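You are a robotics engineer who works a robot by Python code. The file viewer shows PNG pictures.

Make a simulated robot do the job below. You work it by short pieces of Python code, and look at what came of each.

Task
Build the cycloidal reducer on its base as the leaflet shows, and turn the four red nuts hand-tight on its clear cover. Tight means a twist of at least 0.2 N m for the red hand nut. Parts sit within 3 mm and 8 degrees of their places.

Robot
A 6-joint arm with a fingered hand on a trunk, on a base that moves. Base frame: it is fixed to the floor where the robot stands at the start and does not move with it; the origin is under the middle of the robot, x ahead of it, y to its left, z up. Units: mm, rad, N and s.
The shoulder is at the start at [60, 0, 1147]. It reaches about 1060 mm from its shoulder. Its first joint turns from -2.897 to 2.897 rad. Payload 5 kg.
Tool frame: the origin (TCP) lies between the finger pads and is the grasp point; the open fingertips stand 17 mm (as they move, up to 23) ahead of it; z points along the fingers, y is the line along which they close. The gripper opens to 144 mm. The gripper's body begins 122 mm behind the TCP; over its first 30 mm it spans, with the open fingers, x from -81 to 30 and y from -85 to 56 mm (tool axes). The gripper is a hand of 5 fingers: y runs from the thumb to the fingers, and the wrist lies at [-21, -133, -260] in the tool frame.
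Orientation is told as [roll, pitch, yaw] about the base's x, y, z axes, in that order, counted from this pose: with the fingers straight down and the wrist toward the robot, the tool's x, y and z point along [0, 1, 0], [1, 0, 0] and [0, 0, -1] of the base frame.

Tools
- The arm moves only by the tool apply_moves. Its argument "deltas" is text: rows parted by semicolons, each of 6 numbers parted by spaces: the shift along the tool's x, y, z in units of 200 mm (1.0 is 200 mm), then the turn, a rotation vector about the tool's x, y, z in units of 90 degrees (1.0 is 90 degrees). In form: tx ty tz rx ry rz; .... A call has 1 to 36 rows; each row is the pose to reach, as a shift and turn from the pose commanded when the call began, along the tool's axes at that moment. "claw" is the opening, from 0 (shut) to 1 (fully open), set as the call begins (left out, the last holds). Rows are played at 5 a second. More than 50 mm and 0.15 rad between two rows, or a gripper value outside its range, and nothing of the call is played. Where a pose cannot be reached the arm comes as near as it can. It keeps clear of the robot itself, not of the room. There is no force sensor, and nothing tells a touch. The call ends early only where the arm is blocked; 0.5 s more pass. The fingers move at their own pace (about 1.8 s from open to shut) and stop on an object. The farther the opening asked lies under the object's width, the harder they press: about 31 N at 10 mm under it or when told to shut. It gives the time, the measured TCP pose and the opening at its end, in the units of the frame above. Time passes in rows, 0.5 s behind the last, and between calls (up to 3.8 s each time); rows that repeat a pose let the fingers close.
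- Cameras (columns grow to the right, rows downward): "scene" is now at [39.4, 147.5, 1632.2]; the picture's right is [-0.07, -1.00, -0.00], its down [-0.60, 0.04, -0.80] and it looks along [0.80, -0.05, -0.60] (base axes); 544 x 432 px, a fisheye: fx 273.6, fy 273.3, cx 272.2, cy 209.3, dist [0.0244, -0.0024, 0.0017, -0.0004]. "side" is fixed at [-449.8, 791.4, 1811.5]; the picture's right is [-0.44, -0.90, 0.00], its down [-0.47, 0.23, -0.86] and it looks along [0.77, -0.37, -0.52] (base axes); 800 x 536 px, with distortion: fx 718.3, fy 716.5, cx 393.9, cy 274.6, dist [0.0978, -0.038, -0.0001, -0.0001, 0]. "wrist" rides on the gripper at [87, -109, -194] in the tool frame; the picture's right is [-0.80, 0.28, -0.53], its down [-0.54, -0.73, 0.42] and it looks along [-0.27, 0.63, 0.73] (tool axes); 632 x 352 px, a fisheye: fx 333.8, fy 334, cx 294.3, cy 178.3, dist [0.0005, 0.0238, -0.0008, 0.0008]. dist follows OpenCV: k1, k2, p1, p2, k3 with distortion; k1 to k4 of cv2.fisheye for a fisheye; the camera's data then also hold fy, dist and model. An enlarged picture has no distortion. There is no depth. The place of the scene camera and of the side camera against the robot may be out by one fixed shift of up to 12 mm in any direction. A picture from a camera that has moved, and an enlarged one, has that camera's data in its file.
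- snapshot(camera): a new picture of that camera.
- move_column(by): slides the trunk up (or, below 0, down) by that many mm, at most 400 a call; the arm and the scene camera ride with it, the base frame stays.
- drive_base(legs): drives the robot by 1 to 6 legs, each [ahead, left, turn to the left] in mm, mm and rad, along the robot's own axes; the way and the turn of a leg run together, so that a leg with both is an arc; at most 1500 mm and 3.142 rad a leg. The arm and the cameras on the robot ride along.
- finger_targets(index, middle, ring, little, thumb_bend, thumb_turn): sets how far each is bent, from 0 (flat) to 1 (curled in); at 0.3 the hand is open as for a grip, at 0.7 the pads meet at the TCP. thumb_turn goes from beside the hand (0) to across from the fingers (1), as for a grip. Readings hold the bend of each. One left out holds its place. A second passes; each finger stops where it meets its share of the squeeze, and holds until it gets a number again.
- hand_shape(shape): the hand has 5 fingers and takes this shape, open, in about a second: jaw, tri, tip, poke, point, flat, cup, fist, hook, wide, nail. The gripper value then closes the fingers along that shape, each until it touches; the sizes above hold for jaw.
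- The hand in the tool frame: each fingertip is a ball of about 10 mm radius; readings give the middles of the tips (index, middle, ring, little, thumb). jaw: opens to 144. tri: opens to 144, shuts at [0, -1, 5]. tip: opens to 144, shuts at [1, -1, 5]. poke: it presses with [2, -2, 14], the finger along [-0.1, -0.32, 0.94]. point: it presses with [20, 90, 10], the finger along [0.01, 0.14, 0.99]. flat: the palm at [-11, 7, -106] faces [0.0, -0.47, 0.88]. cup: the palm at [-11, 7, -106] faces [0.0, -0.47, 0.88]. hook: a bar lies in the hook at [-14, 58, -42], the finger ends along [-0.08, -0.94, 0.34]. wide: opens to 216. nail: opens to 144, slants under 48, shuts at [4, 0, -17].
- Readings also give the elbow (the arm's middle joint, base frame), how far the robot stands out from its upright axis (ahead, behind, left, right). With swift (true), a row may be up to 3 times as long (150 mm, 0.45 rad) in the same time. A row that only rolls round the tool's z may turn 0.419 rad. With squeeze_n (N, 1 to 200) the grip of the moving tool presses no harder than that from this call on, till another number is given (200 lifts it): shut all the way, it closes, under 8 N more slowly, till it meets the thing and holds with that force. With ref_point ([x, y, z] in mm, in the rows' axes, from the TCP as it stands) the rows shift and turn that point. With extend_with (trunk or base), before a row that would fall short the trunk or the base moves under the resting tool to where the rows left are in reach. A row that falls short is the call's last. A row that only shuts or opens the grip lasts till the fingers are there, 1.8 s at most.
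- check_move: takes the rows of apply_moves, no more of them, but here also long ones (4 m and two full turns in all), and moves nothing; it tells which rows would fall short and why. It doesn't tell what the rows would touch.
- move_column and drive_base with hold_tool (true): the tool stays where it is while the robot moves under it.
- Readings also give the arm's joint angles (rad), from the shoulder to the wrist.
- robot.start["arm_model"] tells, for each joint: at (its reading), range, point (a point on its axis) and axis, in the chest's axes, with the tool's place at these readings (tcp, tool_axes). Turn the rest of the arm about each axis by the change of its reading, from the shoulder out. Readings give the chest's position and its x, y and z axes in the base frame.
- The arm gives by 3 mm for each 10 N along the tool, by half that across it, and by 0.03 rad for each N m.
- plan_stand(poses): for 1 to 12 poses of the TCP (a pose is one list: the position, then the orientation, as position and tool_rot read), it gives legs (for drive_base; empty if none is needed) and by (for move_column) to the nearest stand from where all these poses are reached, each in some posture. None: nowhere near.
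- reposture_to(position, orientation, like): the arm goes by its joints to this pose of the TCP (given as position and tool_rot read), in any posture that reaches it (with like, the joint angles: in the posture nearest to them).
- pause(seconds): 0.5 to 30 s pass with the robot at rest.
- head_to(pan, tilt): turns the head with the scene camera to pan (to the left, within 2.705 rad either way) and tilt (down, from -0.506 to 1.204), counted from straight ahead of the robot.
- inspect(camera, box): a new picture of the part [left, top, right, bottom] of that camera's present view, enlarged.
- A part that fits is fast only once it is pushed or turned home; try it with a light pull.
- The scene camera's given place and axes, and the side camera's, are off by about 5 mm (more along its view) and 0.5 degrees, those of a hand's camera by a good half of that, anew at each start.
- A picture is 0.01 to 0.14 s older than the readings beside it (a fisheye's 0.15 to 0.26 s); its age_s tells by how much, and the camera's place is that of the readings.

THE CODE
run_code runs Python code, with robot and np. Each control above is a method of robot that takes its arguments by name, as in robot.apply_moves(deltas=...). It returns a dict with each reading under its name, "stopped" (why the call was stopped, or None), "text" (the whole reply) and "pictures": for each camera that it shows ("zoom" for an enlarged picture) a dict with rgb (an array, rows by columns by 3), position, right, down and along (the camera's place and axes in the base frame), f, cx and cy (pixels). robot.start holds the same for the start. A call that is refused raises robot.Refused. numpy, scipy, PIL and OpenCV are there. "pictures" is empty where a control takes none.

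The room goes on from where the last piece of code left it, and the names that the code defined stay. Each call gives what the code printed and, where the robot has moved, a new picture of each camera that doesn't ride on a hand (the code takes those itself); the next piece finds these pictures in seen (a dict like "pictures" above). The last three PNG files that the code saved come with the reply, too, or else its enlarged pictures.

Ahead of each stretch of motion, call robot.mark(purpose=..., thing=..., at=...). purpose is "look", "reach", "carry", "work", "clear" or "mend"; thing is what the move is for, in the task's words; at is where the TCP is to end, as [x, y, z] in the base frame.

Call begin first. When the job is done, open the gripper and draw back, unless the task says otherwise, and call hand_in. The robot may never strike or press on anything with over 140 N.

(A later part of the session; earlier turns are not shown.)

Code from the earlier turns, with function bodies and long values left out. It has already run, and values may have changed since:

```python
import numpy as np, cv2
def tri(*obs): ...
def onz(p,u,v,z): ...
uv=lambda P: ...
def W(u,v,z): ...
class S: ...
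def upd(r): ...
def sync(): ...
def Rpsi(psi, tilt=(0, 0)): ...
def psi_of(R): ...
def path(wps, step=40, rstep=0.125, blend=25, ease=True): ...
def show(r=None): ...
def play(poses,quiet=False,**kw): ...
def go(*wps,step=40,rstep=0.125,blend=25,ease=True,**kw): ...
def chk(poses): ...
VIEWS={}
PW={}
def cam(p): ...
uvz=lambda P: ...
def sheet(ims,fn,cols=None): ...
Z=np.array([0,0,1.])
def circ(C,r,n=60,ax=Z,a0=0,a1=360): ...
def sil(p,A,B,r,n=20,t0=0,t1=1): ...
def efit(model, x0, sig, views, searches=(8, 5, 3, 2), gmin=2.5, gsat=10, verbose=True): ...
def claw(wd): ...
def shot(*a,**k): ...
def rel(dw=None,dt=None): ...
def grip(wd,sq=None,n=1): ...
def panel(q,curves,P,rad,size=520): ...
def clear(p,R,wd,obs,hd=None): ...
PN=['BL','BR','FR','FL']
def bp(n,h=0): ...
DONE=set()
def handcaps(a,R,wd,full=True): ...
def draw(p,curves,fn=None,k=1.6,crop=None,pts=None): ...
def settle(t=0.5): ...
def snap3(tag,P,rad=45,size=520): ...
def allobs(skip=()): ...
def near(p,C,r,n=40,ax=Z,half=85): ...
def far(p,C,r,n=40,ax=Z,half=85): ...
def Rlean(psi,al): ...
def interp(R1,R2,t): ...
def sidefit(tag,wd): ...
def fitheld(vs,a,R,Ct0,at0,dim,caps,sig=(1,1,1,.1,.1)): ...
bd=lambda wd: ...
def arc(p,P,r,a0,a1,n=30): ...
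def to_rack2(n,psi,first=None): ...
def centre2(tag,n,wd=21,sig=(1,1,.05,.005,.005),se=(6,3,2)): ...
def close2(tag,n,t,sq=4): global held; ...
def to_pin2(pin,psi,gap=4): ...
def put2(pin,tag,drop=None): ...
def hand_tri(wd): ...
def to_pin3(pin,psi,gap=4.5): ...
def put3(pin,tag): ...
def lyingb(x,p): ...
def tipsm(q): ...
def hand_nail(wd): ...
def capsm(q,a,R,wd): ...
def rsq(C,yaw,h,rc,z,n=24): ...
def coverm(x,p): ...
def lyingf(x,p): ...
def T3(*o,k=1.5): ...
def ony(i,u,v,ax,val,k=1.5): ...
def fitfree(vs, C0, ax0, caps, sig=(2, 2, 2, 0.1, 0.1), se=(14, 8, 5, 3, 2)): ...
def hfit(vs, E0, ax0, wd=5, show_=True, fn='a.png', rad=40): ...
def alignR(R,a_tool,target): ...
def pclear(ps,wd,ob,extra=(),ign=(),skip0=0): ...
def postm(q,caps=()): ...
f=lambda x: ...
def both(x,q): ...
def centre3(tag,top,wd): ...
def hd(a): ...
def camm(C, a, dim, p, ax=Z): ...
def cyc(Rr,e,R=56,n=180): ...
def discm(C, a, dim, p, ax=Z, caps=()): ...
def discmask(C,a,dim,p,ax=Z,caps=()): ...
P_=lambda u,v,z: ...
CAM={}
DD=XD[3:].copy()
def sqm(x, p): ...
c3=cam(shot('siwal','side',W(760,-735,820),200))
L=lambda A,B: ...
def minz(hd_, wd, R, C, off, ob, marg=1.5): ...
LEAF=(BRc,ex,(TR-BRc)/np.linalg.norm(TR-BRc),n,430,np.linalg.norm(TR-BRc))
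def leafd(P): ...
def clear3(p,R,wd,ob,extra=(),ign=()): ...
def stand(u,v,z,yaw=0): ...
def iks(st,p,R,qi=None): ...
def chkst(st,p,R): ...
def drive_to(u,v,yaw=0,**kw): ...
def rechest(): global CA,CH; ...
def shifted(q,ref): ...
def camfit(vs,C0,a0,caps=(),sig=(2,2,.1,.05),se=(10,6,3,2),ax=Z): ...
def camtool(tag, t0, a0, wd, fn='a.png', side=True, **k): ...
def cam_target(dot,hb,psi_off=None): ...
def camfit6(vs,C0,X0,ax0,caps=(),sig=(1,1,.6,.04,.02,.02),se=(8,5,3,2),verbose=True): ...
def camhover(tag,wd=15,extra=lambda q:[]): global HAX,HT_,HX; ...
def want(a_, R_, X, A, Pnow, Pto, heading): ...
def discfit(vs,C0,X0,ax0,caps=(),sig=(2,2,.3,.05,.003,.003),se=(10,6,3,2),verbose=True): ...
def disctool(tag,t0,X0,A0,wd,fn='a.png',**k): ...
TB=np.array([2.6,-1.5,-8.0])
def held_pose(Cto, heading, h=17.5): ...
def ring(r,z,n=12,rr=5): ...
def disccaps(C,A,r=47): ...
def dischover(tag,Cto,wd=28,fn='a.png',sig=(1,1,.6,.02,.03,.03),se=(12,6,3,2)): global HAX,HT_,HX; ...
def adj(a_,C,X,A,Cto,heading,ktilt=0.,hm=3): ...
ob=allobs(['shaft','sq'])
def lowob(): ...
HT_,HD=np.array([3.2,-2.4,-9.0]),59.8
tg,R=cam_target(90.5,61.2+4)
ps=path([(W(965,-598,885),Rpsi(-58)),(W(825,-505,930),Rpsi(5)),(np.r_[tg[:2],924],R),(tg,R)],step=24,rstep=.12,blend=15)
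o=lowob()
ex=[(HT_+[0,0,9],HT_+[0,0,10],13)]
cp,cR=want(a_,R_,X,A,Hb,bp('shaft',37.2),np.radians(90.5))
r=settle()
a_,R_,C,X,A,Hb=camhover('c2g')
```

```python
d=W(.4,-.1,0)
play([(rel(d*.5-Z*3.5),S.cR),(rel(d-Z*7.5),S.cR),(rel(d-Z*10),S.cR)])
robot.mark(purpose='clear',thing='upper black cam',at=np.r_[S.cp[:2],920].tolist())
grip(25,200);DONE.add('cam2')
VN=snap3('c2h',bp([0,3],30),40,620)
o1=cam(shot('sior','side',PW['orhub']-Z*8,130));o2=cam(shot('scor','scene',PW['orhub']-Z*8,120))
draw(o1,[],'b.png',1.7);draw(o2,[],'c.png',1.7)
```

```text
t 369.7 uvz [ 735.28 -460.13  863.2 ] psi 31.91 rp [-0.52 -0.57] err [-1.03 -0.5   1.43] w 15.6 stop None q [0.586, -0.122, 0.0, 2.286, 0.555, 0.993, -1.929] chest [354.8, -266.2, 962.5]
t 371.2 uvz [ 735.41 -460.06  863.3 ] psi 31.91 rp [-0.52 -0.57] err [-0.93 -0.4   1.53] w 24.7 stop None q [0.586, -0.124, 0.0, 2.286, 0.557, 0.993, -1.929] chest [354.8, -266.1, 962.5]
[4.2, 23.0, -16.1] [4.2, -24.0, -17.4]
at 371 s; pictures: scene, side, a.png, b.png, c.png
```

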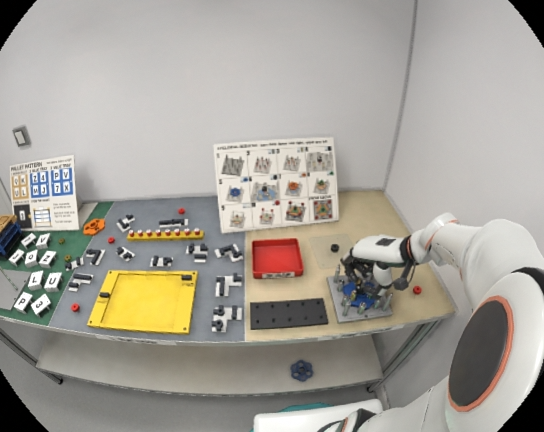

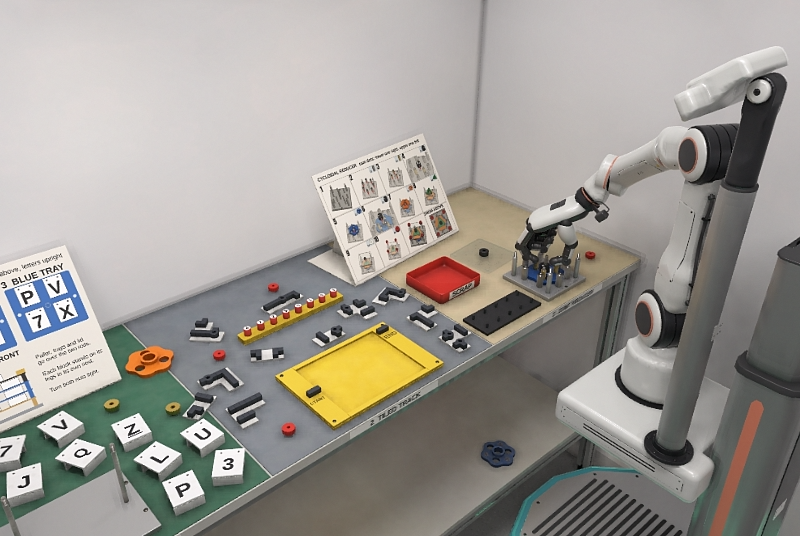

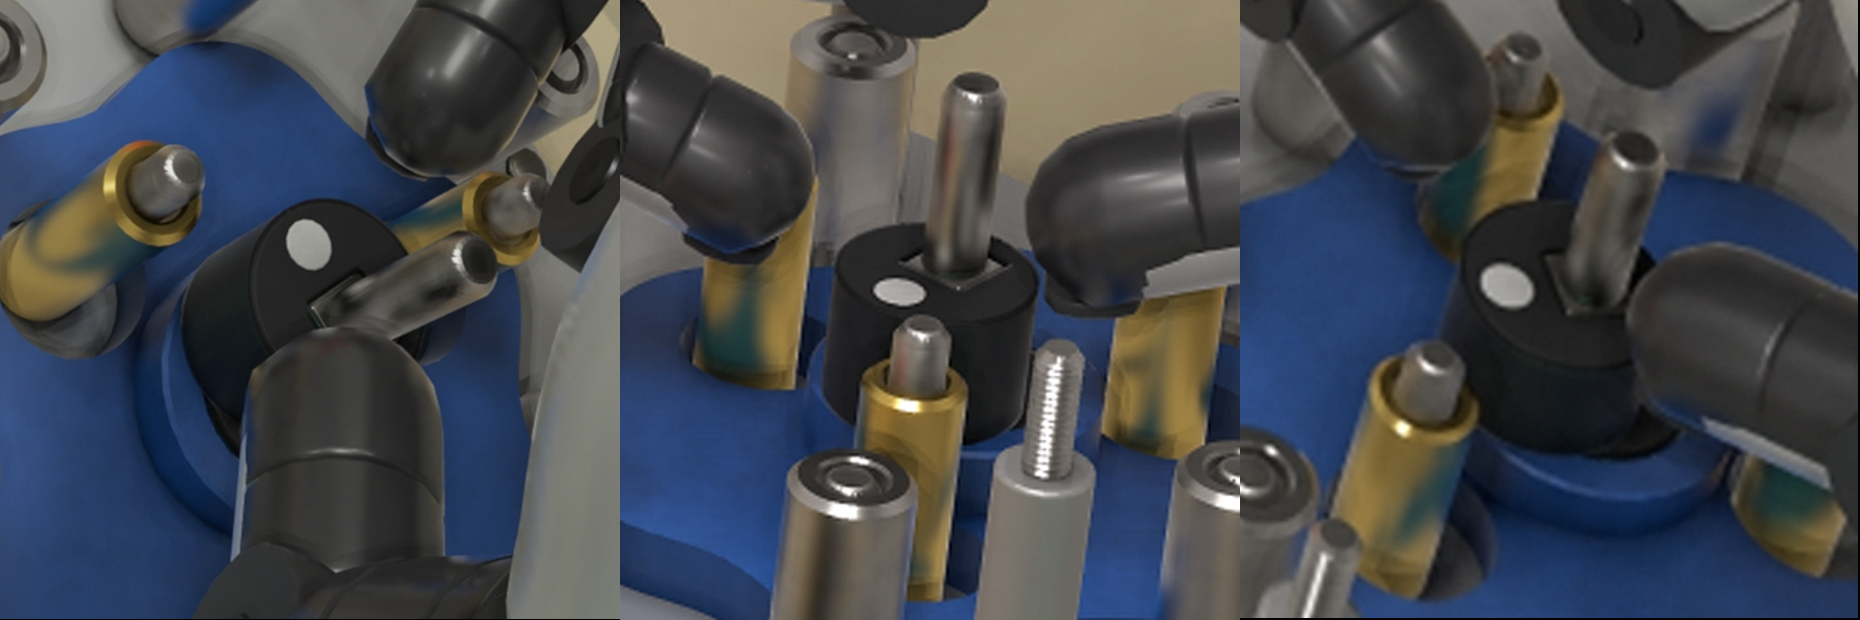

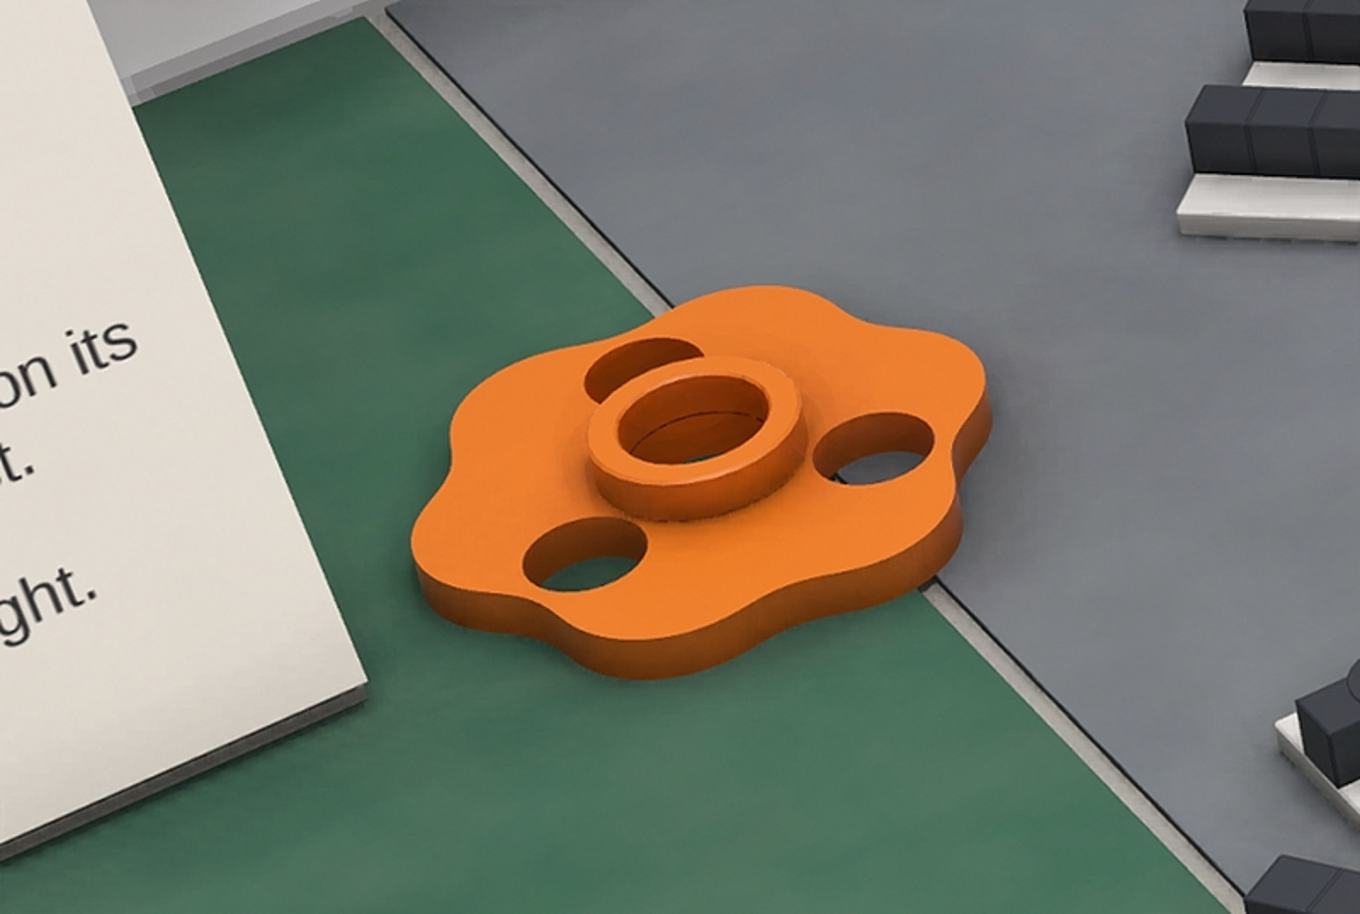

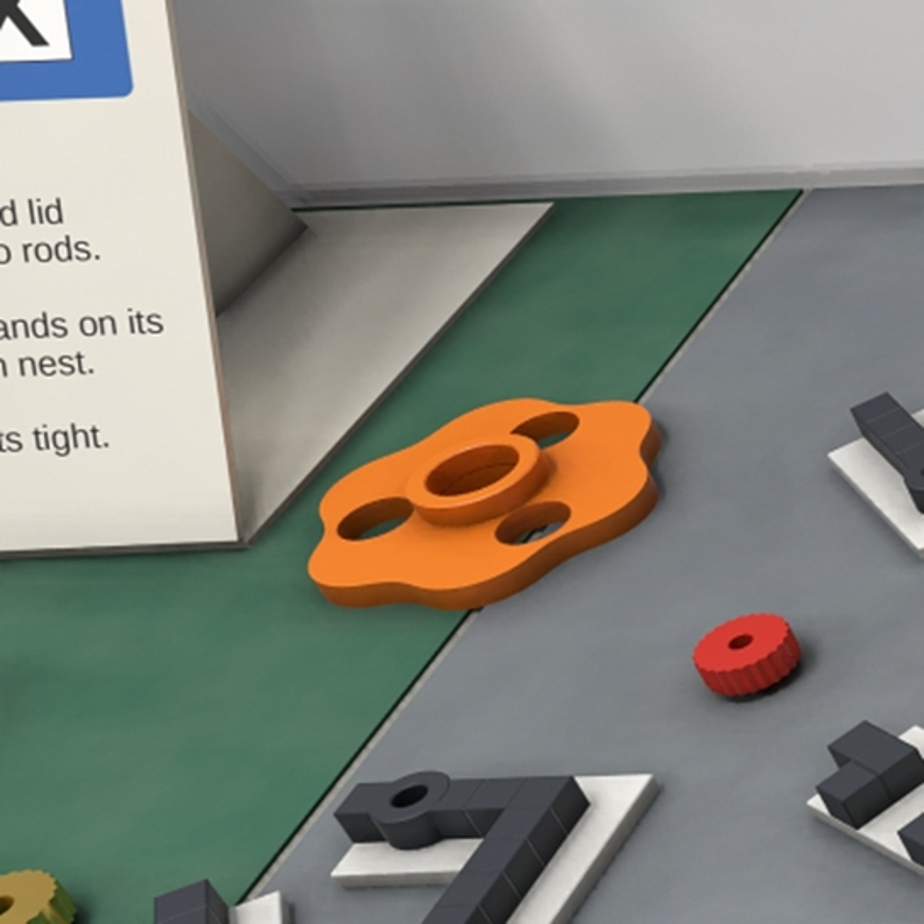

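```python
DDB=DD.copy();DDO=DD.copy();DDO[-1]=np.radians(30);DD=DDO
C0=onz(o1,695/1.7,420/1.7,838);C0[2]=820.5;a0=np.arctan2(*uv(onz(o1,585/1.7,555/1.7,829.5)-C0)[::-1])
qo=cam(shot('sior2','side',C0+Z*8,80));x=np.r_[uv(C0),a0,DDO]
for it in range(2):
    M=discmask(W(x[0],x[1],820.5),x[2],x[3:],qo)
    x=efit(lambda x,p:list(zip(discm(W(x[0],x[1],820.5),x[2],x[3:],p)[0],M)),x,[2,2,.1,1,.5,1,1,.5,.5,.5,.05],[qo],(10,6,4,3,2),gmin=1,gsat=5)
XO=x;print('orange',x,np.degrees(x[2]),np.degrees(x[-1]))
draw(qo,list(zip(discm(W(x[0],x[1],820.5),x[2],x[3:],qo)[0],M)),'a.png',1.2)
N4=onz(c3,379,869-544,833);print(uvz(N4));PW['N4']=N4
ims=[]
for n in('N1','N2','N3','N4'):
    ims+=[panel(cam(shot('si'+n,'side',PW[n]-Z*6,60)),[],PW[n]-Z*6,24,420),panel(cam(shot('sc'+n,'scene',PW[n]-Z*6,40)),[],PW[n]-Z*6,24,420)]
sheet(ims,'b.png',4)
lf1=cam(shot('silf2','side',W(1130,560,950),260));lf2=cam(shot('sclf2','scene',W(1130,560,950),230));sheet([draw(lf1,[],None,1),draw(lf2,[],None,1)],'c.png')
```

```text
sior2 med 0.17 inl 471/618
sior2 med 0.17 inl 471/618
orange [1075.92  460.12    1.99    8.76    3.46    8.88   17.33   18.53   12.83   10.44    0.52] 114.03987624974955 30.004857794188712
[ 724.2  -649.25  833.  ]
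at 371 s; pictures: a.png, b.png, c.png
```

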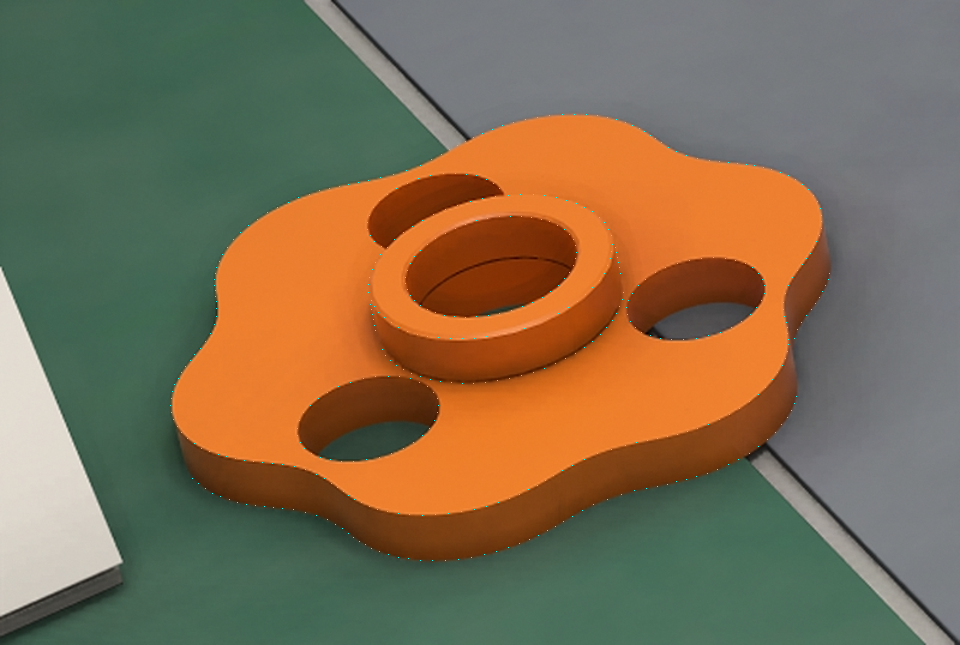

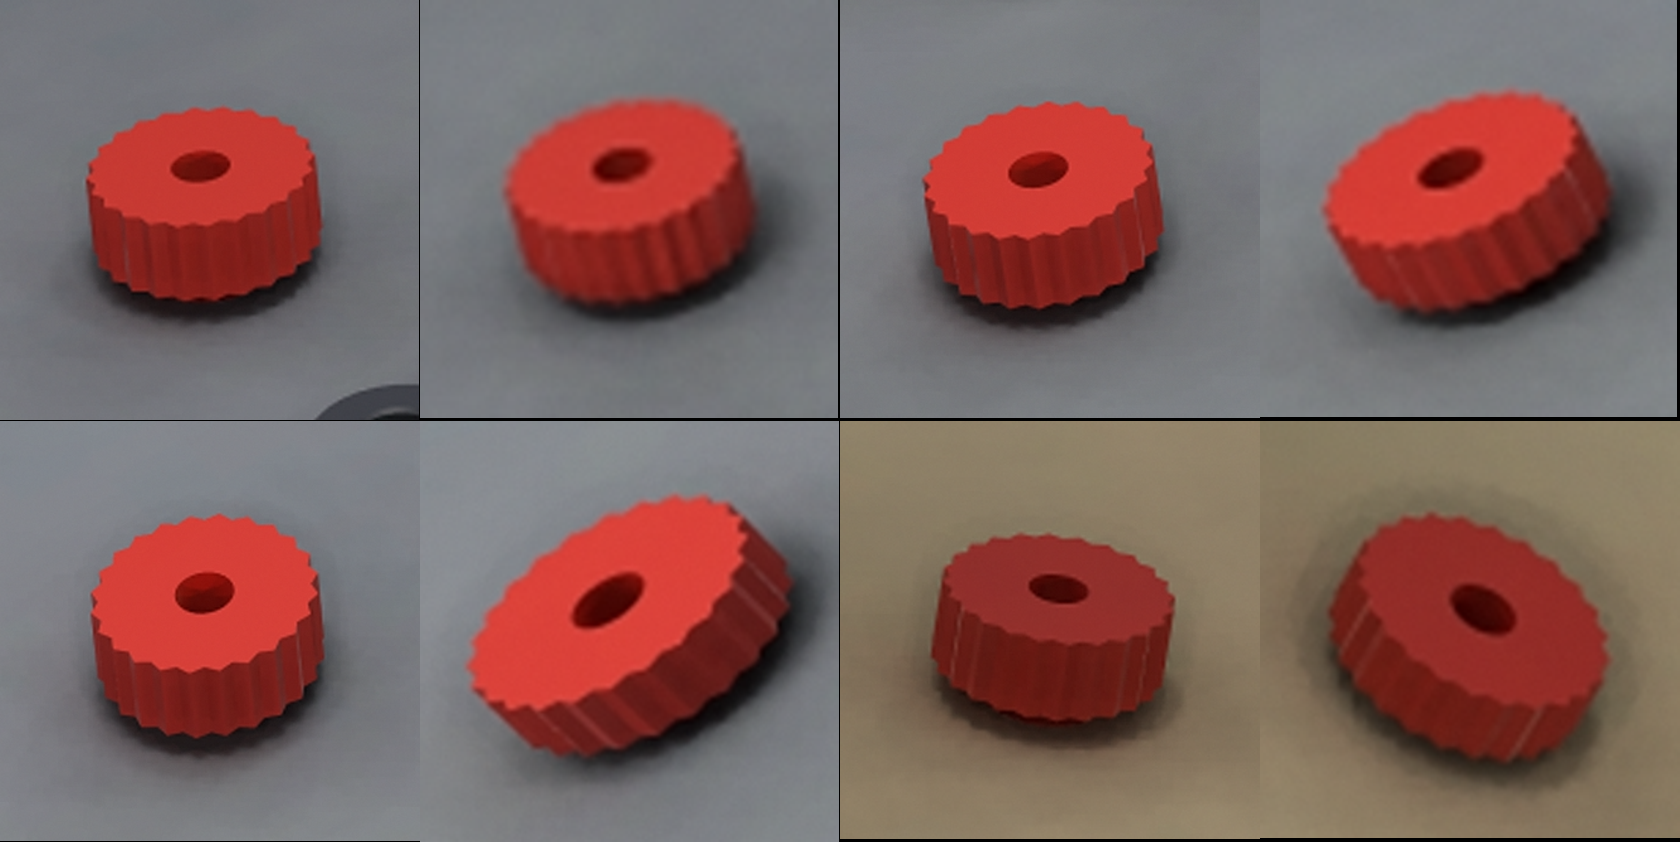

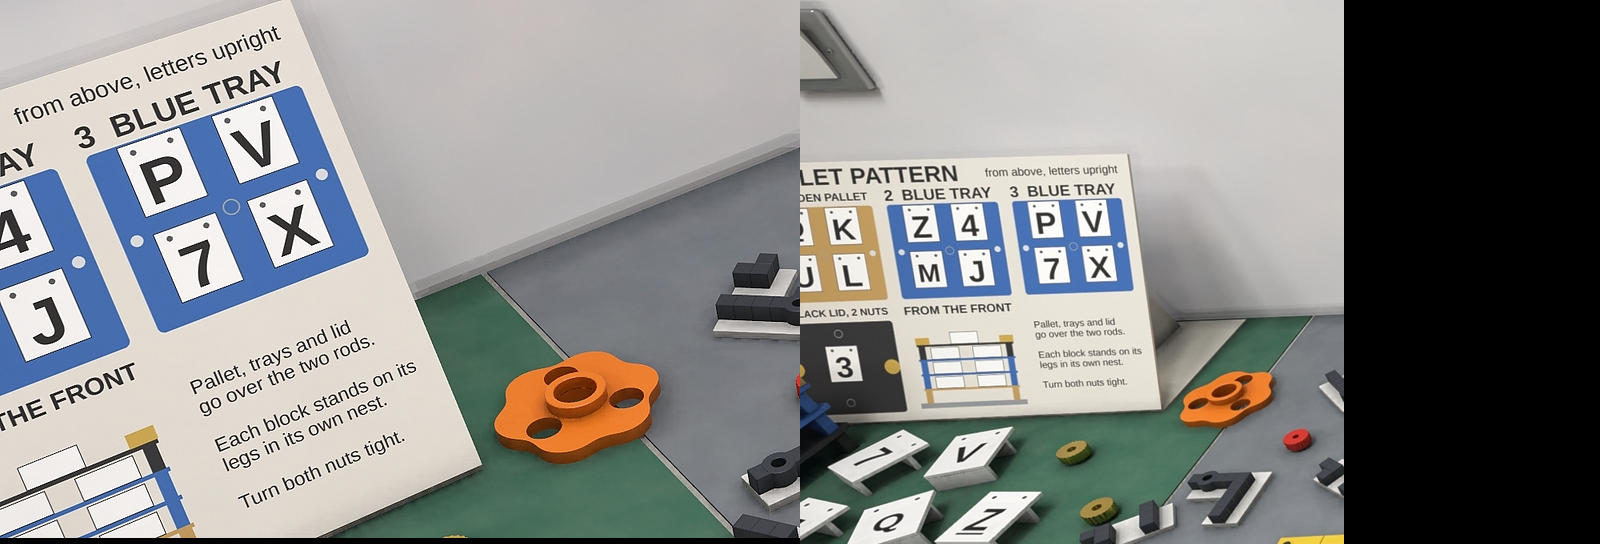

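```python
TR2,e=tri((lf1,(291,-2)),(lf2,(1128-800,154)));BR2,e2=tri((lf1,(482,467)),(lf2,(1162-800,408)));print(uvz(TR2),e,uvz(BR2),e2)
BL2=onz(lf1,322,535,BR2[2]);ex2=BL2-BR2;ex2/=np.linalg.norm(ex2);ey2=(TR2-BR2)/np.linalg.norm(TR2-BR2);n2=np.cross(ex2,ey2);n2*=np.sign(n2[2]);print(uvz(ex2),uvz(n2))
LEAVES=[LEAF,(BR2,ex2,ey2,n2,430,np.linalg.norm(TR2-BR2))]
def leafd(P):
    o=[]
    for L in LEAVES:
        d=P-L[0];a=d@L[1];b=d@L[2];c=d@L[3];o.append(np.sqrt(np.maximum(0,np.maximum(-a,a-L[4]))**2+np.maximum(0,np.maximum(-b,b-L[5]))**2+np.maximum(0,c)**2))
    return np.minimum(*o)
CO=W(*XO[:2],837.9);R=Rpsi(23.8);print('orange pick',clear3(CO-R@TB,R,40,{},ign=['bench']))
def grm(C,a,dim,p,ax=Z):
    # C: centre of the triangle's underside; a: heading of a hole
    rc,dc,t1,t2,rh,rb,rho=dim;X=hd(a) if np.isscalar(a) else a;X=X-ax*np.dot(X,ax);X=X/np.linalg.norm(X);Y=np.cross(ax,X);P=[];N=[]
    for k in np.radians([0,120,240]):
        an=k+np.radians(np.linspace(-60,60,12));P+=list(dc*np.exp(1j*k)+rc*np.exp(1j*an));N+=list(np.exp(1j*an))
        A_=P[-1];B_=dc*np.exp(1j*(k+2*np.pi/3))+rc*np.exp(1j*(k+np.pi/3));P+=list(A_+(B_-A_)*np.linspace(0,1,22)[1:-1]);N+=[N[-1]]*20
    P=np.array(P);N=np.array(N);L=lambda c:np.outer(c.real,X)+np.outer(c.imag,Y);o=[C+L(P)+ax*t1,C+L(P)]
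    o+=[circ(C+ax*t1+30*(X*np.cos(k)+Y*np.sin(k)),rho,24,ax) for k in np.radians([0,120,240])]
    o+=[far(p,C+ax*t2,rh-.2,30,ax,half=88),near(p,C+ax*t2,rh-.3,30,ax),near(p,C+ax*t1,rh,30,ax,half=80),circ(C+ax*t2,rb,30,ax)]+sil(p,C+ax*t1,C+ax*t2,rh,6,.2,.8)
    return o,(L(N)*(p['position']-o[1])).sum(1)>0.15*np.linalg.norm(p['position']-C)
discm0=discm;discm=grm
gv=[cam(VIEWS['wd1']),cam(shot('sigr','side',PW['greenhub']-Z*8,70))]
G0=(PW['g1']+PW['g2']+PW['g3'])/3;x=np.r_[uv(G0),np.arctan2(*uv(PW['g1']-G0)[::-1]),9,30,6,17,11,4.2,3.8]
gv=gv[:1]+[cam(VIEWS['sid1'])][:0]
gq=cam(VIEWS['sigr']);draw(gq,grm(W(x[0],x[1],820.5),x[2],x[3:],gq)[0],'a.png',1)
for it in range(2):
    M={id(q):discmask(W(x[0],x[1],820.5),x[2],x[3:],q) for q in gv}
    x=efit(lambda x,p:list(zip(grm(W(x[0],x[1],820.5),x[2],x[3:],p)[0],M[id(p)])),x,[2,2,.1,1,.3,.5,1,.5,.5,.5],gv,(6,4,3,2),gmin=1,gsat=5)
XG=x;print('green',x,np.degrees(x[2]));discm=discm0
panel(gv[0],list(zip(grm(W(x[0],x[1],820.5),x[2],x[3:],gv[0])[0],M[id(gv[0])])),W(x[0],x[1],826),50,700).save('b.png')
```

```text
[1210.3   528.87 1084.2 ] [0.4, 0.4] [1061.69  529.48  824.34] [1.6, 1.6]
[-0.01  1.    0.  ] [-0.87 -0.01  0.5 ]
orange pick (np.float64(19.7), 'leaflet', 15)
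wd1 med 0.17 inl 322/396
wd1 med 0.19 inl 322/396
green [ 894.82 -653.52    0.1     8.98   29.89    5.71   15.78   10.93    3.9     3.21] 5.531989428275956
at 371 s; pictures: a.png, b.png
```

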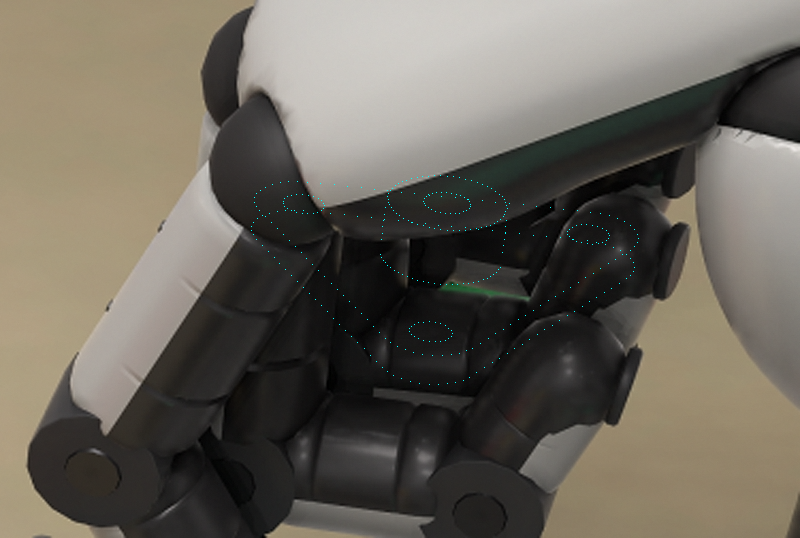

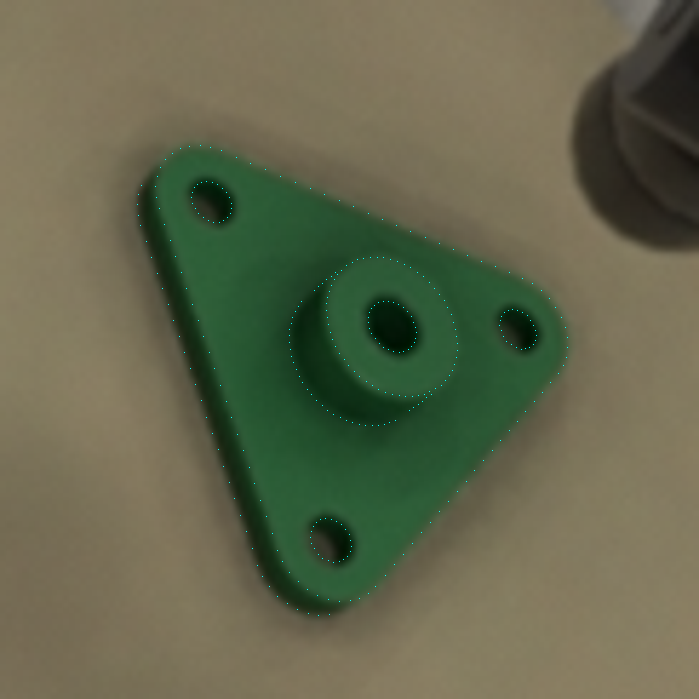

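```python
def psirange(st,P,psi0,z=909):
    out=[]
    q0_,e=iks(st,np.r_[P[:2],z],Rpsi(psi0))
    if e>.5: return None
    for sg in (1,-1):
        q=q0_.copy();ps=psi0;mx=0
        while abs(ps-psi0)<200:
            q2,e=iks(st,np.r_[P[:2],z],Rpsi(ps+sg*10),q)
            if e>.5 or q2[3]<.35 or q2[3]>2.5 or np.abs(q2-q).max()>.6 or abs(q2[6])>2.9: break
            mx=max(mx,np.abs(q2-q).max());q=q2;ps+=sg*10
        out.append(ps)
    return out,round(abs(q0_[5]),2)
PO={'orange':(W(1076,460,830),Rpsi(23.8)),'oh':(W(1076,460,870),Rpsi(23.8)),'opl':(W(732,-458,860),Rpsi(30)),'oplh':(W(732,-458,930),Rpsi(30)),'green':(W(895,-653,828),Rpsi(-50)),'N1':(W(1151,96,830),Rpsi(10)),'N3':(W(697,355,830),Rpsi(30))}
for st_ in ((275,-20,1000),(275,20,1000),(275,20,1050),(280,-40,1040)):
    st=stand(*st_);print(st_)
    for n,(p_,R_) in PO.items():
        qq,e=iks(st,p_,R_);print('   ',n,qq.round(2),round(e,1))
    print({n:psirange(st,bp(n),-50) for n in PN})
```

```text
(275, -20, 1000)
    orange [-0.58  1.11  0.    0.64 -0.37  0.88 -0.  ] 0.0
    oh [-0.58  1.09  0.    0.56 -0.39  0.99 -0.05] 0.0
    opl [ 1.07  0.55  0.    1.51  0.3   1.41 -2.3 ] 0.0
    oplh [ 1.07  0.49  0.    1.44  0.22  1.55 -2.26] 0.0
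    green [ 0.88  0.94  0.    0.95 -0.18  0.71 -0.19] 0.0
    N1 [-0.1   0.85  0.    1.09 -0.08  0.64 -0.29] 0.0
    N3 [-0.85  0.07  0.    2.28 -0.92  0.3   1.02] 0.0
{'BL': ([70, -200], np.float64(0.47)), 'BR': ([60, -170], np.float64(0.52)), 'FR': ([50, -210], np.float64(0.48)), 'FL': ([60, -250], np.float64(0.42))}
(275, 20, 1000)
    orange [-0.53  0.99  0.    0.85 -0.31  0.77 -0.02] 0.0
    oh [-0.53  0.97  0.    0.8  -0.33  0.86 -0.06] 0.0
    opl [ 1.1   0.65  0.    1.36  0.25  1.49 -2.31] 0.0
    oplh [ 1.1   0.59  0.    1.27  0.17  1.63 -2.28] 0.0
    green [ 0.91  1.09  0.    0.68 -0.19  0.85 -0.28] 0.0
    N1 [-0.04  0.84  0.    1.11 -0.01  0.64 -0.4 ] 0.0
    N3 [-0.78 -0.    0.    2.36 -0.85  0.24  0.92] 0.0
{'BL': ([60, -190], np.float64(0.48)), 'BR': ([40, -160], np.float64(0.57)), 'FR': ([50, -190], np.float64(0.53)), 'FL': ([60, -250], np.float64(0.43))}
(275, 20, 1050)
    orange [-0.53  1.04  0.    0.88 -0.3   0.67  0.02] 0.0
    oh [-0.53  1.    0.    0.86 -0.31  0.75 -0.01] 0.0
    opl [ 1.1   0.71  0.    1.39  0.31  1.4  -2.34] 0.0
    oplh [ 1.1   0.63  0.    1.34  0.23  1.53 -2.3 ] 0.0
    green [ 0.91  1.13  0.    0.72 -0.15  0.75 -0.25] 0.0
    N1 [-0.04  0.9   0.    1.14  0.04  0.54 -0.4 ] 0.0
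    N3 [-0.78  0.12  0.    2.39 -1.58  0.17  1.69] 0.0
{'BL': ([-50, -200], np.float64(0.35)), 'BR': ([40, -160], np.float64(0.45)), 'FR': ([50, -200], np.float64(0.4)), 'FL': ([60, -50], np.float64(0.28))}
(280, -40, 1040)
    orange [-0.6   1.18  0.    0.6  -0.39  0.85  0.05] 0.0
    oh [-0.6   1.16  0.    0.55 -0.4   0.94  0.01] 0.0
    opl [ 1.06  0.55  0.    1.62  0.37  1.3  -2.34] 0.0
    oplh [ 1.06  0.47  0.    1.57  0.29  1.44 -2.28] 0.0
    green [ 0.86  0.91  0.    1.1  -0.16  0.57 -0.13] 0.0
    N1 [-0.13  0.89  0.    1.13 -0.08  0.55 -0.22] 0.0
    N3 [-0.89  0.19  0.    2.26 -1.29  0.27  1.44] 0.0
{'BL': ([-50, -250], np.float64(0.36)), 'BR': ([60, -180], np.float64(0.4)), 'FR': ([50, -50], np.float64(0.36)), 'FL': ([-50, -50], np.float64(0.29))}
at 371 s; pictures: none, as the robot has not moved
```

```python
go((np.r_[S.cp[:2],930],S.cR),step=22)
R=Rlean(23.8,-1.5);TB=np.array([2.8,-1.3,-8.4]);tg=CO-R@TB
robot.mark(purpose='reach',thing='orange disc',at=tg.tolist())
r=drive_to(272,-5);r=upd(robot.move_column(by=28));settle();sync();rechest();show();print(uv(np.r_[S.r['robot x, y, heading'][:2],0]))
ps=path([(W(980,330,930),R),(tg+W(-12,-10,45),R),(tg+Z*14,R)],step=38,blend=25)
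print(len(ps),pclear(ps,40,{},ign=['bench']));chk(ps)
```

```text
t 372.6 uvz [ 735.13 -459.57  930.8 ] psi 31.91 rp [-0.63 -0.57] err [-1.33 -0.    0.8 ] w 24.7 stop None q [0.586, -0.211, 0.0, 2.19, 0.408, 1.15, -1.817] chest [354.8, -266.1, 962.5]
t 376.5 uvz [ 734.47 -110.2   958.  ] psi 32.02 rp [-0.63 -0.52] err [0. 0. 0.] w 24.7 stop None q [0.585, -0.209, 0.0, 2.19, 0.408, 1.15, -1.815] chest [262.1, 68.2, 990.1]
[273.71  -5.77]
20 (np.float64(19.6), 'leaflet', 15, 19, array([1078.,  458.,  844.]))
every row is in reach
fingertips at the last pose, as now bent (base frame): [[934.0, 743.0, 858.0], [923.0, 713.0, 910.0], [932.0, 693.0, 923.0], [941.0, 680.0, 932.0], [899.0, 712.0, 859.0]]
at 376 s; pictures: scene, side
```

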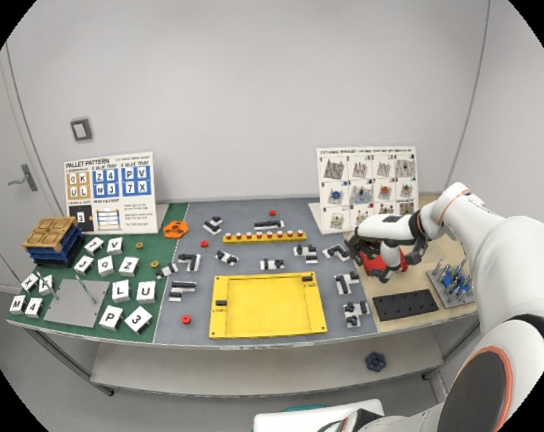

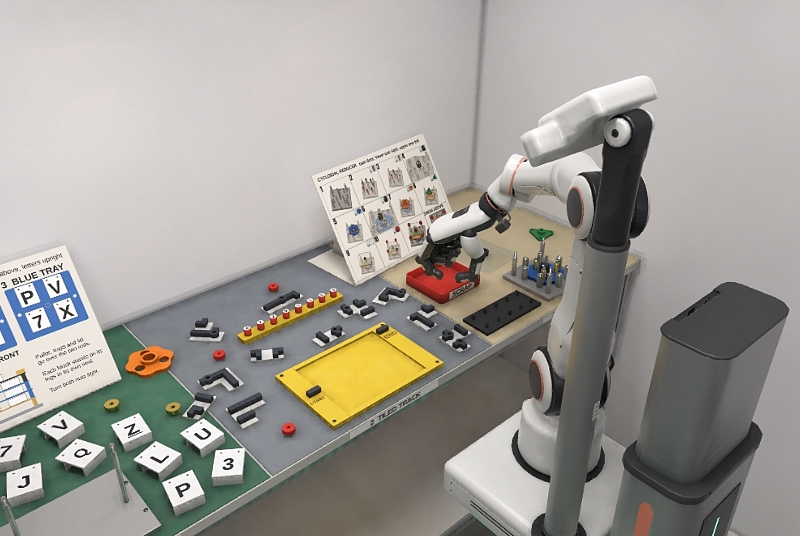

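```python
play(ps,claw=claw(41),quiet=True);r=settle();show();print(r['fingertips'])
hc=handcaps(S.p,S.R,40);q=cam(shot('wo1','wrist',CO-Z*9,66))
C,X,A,m=discfit([q],CO-Z*17.4,hd(XO[2]),Z,hc,se=(16,10,6,3,2));t0=q['tR'].T@(C+17.5*A-q['tp']);print('hub top in tool',t0,'seen-known',uvz(C+17.5*A)-uvz(CO),np.degrees(np.arctan2(*uv(X)[::-1])))
s_=cam(shot('sio1','side',CO+Z*20,110));sheet([panel(q,m(q),CO-Z*9,62,700),panel(s_,tipsm(s_),CO+Z*20,74,700)],'a.png')
```

```text
t 382.0 uvz [1079.85  456.94  843.5 ] psi 23.95 rp [-1.38  0.  ] err [ 1.72 -0.51 -0.08] w 36.7 stop None q [-0.55, 1.087, 0.0, 0.613, -0.389, 0.939, -0.054] chest [263.2, 70.4, 990.3]
[[3.5, 31.3, -16.4], [-12.6, -5.5, -67.3], [-35.1, -10.8, -79.0], [-50.7, -10.8, -87.5], [1.7, -32.1, -16.8]]
wo1 med 0.23 inl 313/618
hub top in tool [ 2.89 -0.15  5.09] seen-known [ 2.67 -0.33  1.25] 113.90347094861221
at 382 s; pictures: scene, side, a.png
```

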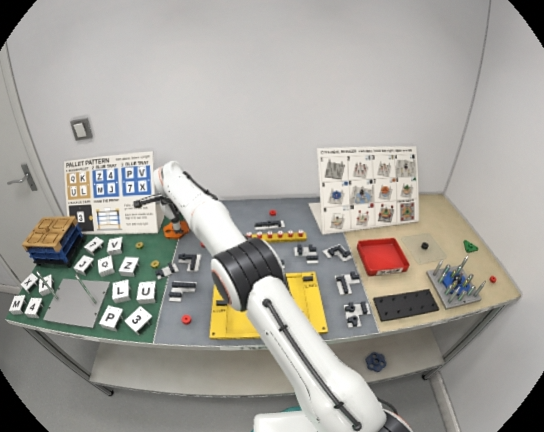

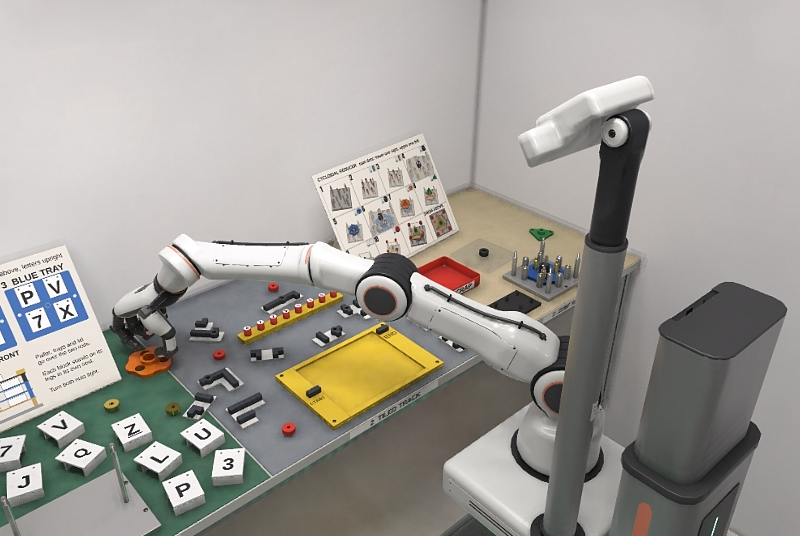

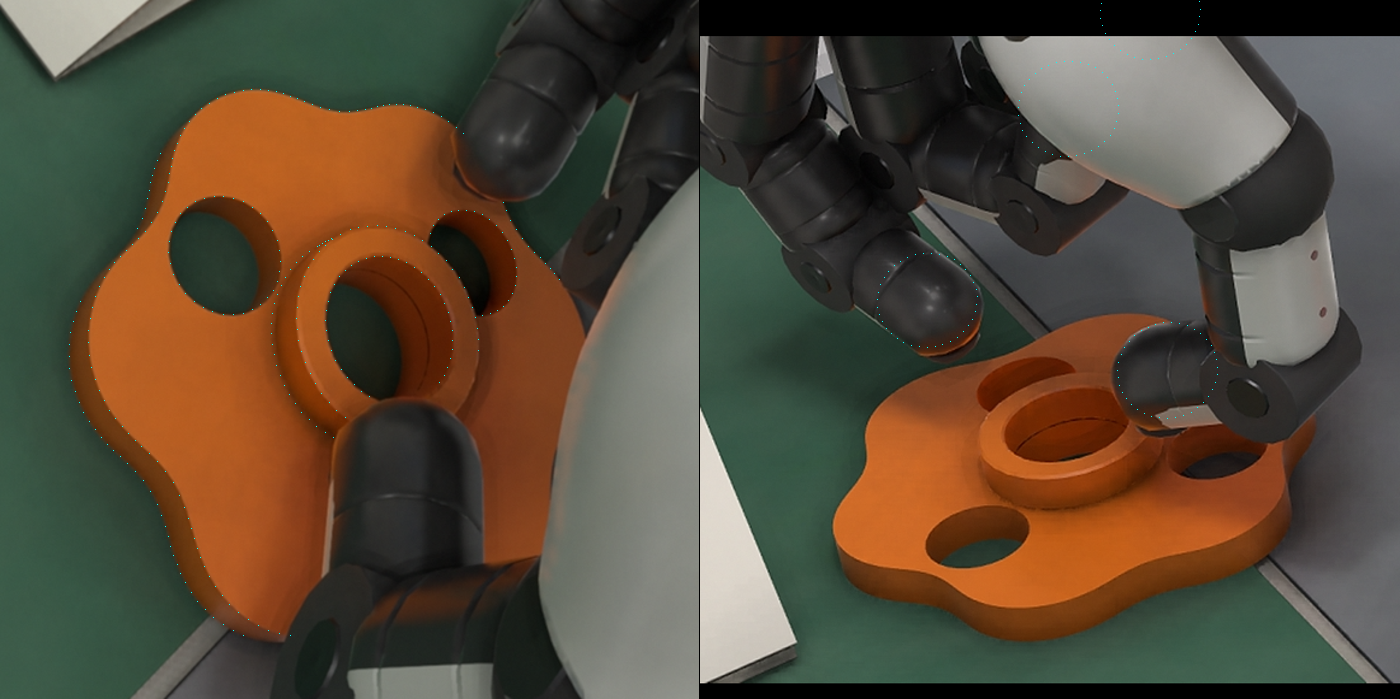

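```python
TB=np.array([2.8,-1.3,-9.6]);HX,HAX=q['tR'].T@X,q['tR'].T@A;d=S.cR@(t0-TB)
play(path([(rel(d*[1,1,.3]),S.cR),(rel(d),S.cR)],step=5,blend=2));settle();show()
HT_,HX,HAX=disctool('o2',TB,HX,HAX,37,sig=(2,2,1,.02,.003,.003))
```

```text
t 383.2 uvz [1078.8   456.91  827.5 ] psi 23.95 rp [-1.38  0.06] err [-0.36 -1.31 -1.39] w 36.7 stop None q [-0.548, 1.089, 0.0, 0.646, -0.382, 0.897, -0.035] chest [263.2, 70.4, 990.3]
t 383.7 uvz [1078.83  457.01  827.5 ] psi 23.95 rp [-1.38  0.  ] err [-0.36 -1.21 -1.39] w 36.7 stop None q [-0.548, 1.089, 0.0, 0.648, -0.382, 0.897, -0.035] chest [263.2, 70.4, 990.3]
wo2 med 0.18 inl 278/618
hub top in tool [  2.96   0.5  -10.83] z 838.6831447962444 tilt [-0.36 -0.02] heading 114.03325767857099
at 384 s; pictures: scene, side, a.png
```

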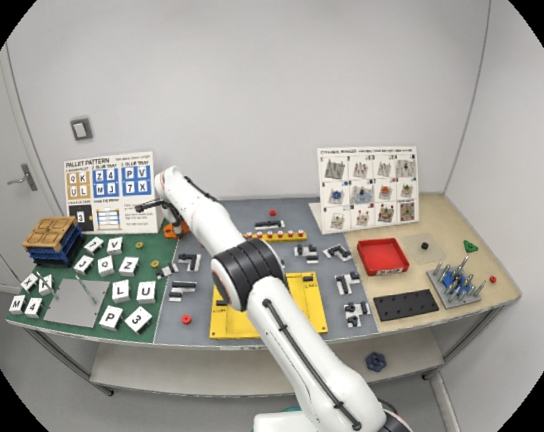

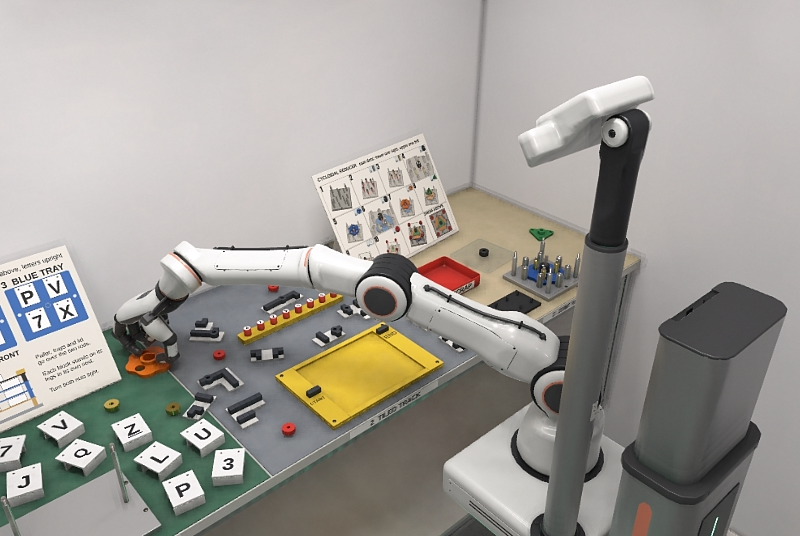

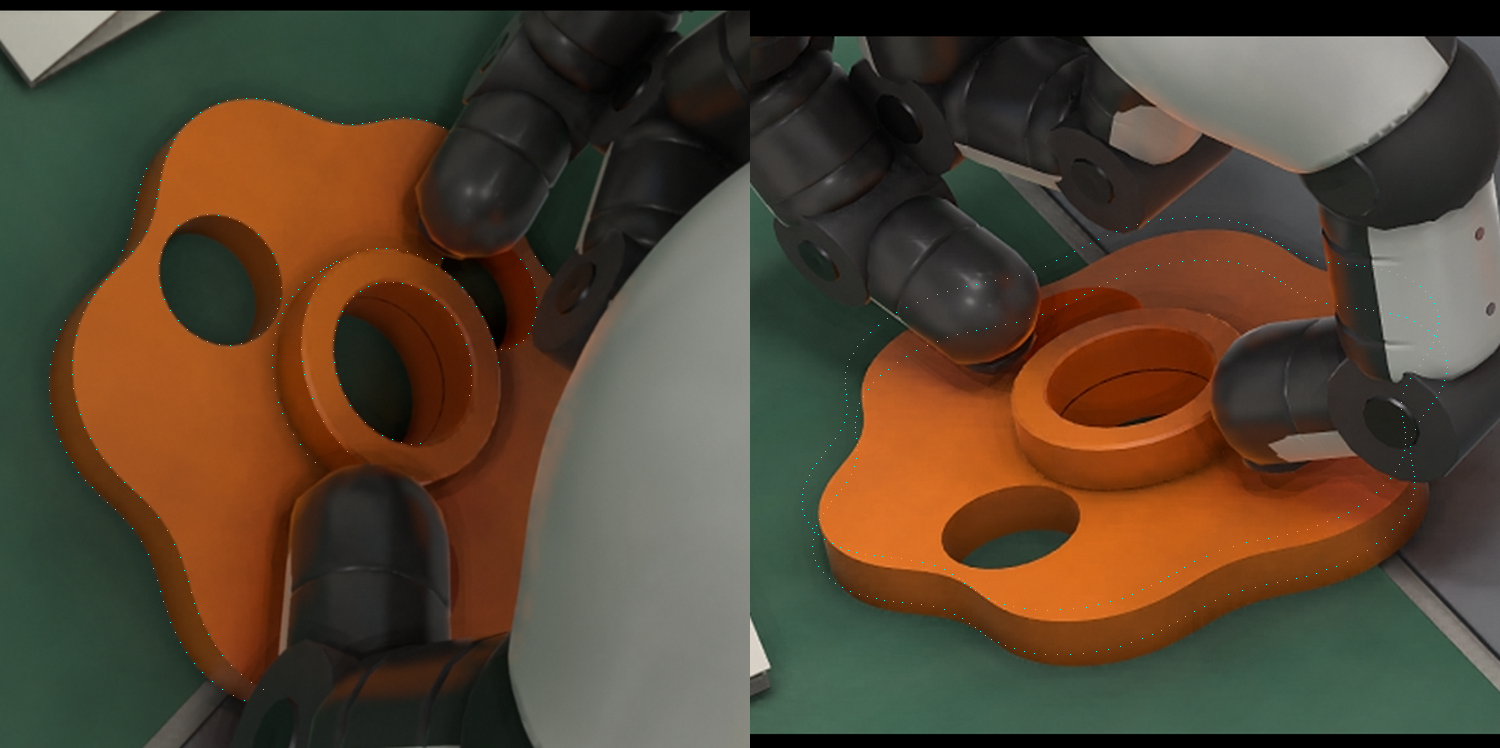

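```python
r=play([(rel(Z*1.2,dt=[0,1,0]),S.cR)]*2,claw=0,squeeze_n=7);print(r['fingertips'])
robot.mark(purpose='carry',thing='orange disc',at=np.r_[bp([0,3.45])[:2],860].tolist())
play([(rel(Z*3),S.cR),(rel(Z*8),S.cR),(rel(Z*14),S.cR),(rel(Z*18),S.cR)]);r=settle();show();print(r['fingertips'])
HT_,HX,HAX=disctool('o4',np.array([2.8,-1,-9.3]),HX,HAX,27,sig=(2,2,1.5,.03,.08,.08),se=(20,12,6,3,2))
```

```text
t 384.6 uvz [1079.87  458.9   827.9 ] psi 23.95 rp [-1.38  0.  ] err [-0.63  0.26 -2.19] w 29.2 stop None q [-0.548, 1.096, 0.0, 0.634, -0.382, 0.904, -0.04] chest [263.2, 70.4, 990.3]
[[4.0, 23.3, -16.4], [-13.5, -4.4, -69.6], [-34.2, -9.3, -81.1], [-51.8, -10.3, -90.3], [3.5, -27.0, -18.1]]
t 385.8 uvz [1081.8   457.24  845.8 ] psi 23.95 rp [-1.38  0.  ] err [ 1.67 -0.84 -2.29] w 27.4 stop None q [-0.548, 1.094, 0.0, 0.592, -0.391, 0.955, -0.065] chest [263.2, 70.4, 990.3]
t 386.3 uvz [1081.78  457.55  845.5 ] psi 23.95 rp [-1.38  0.  ] err [ 1.57 -0.54 -2.59] w 27.4 stop None q [-0.548, 1.096, 0.0, 0.59, -0.393, 0.956, -0.065] chest [263.2, 70.5, 990.3]
[[2.8, 23.1, -15.5], [-13.1, -3.3, -83.0], [-36.1, -5.9, -92.5], [-51.7, -7.6, -99.9], [3.5, -27.0, -18.1]]
wo4 med 0.20 inl 262/618
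hub top in tool [ 3.35 -1.62 -9.77] z 857.0095683496179 tilt [ 0.34 -0.24] heading 112.14755568941331
at 386 s; pictures: scene, side, a.png
```

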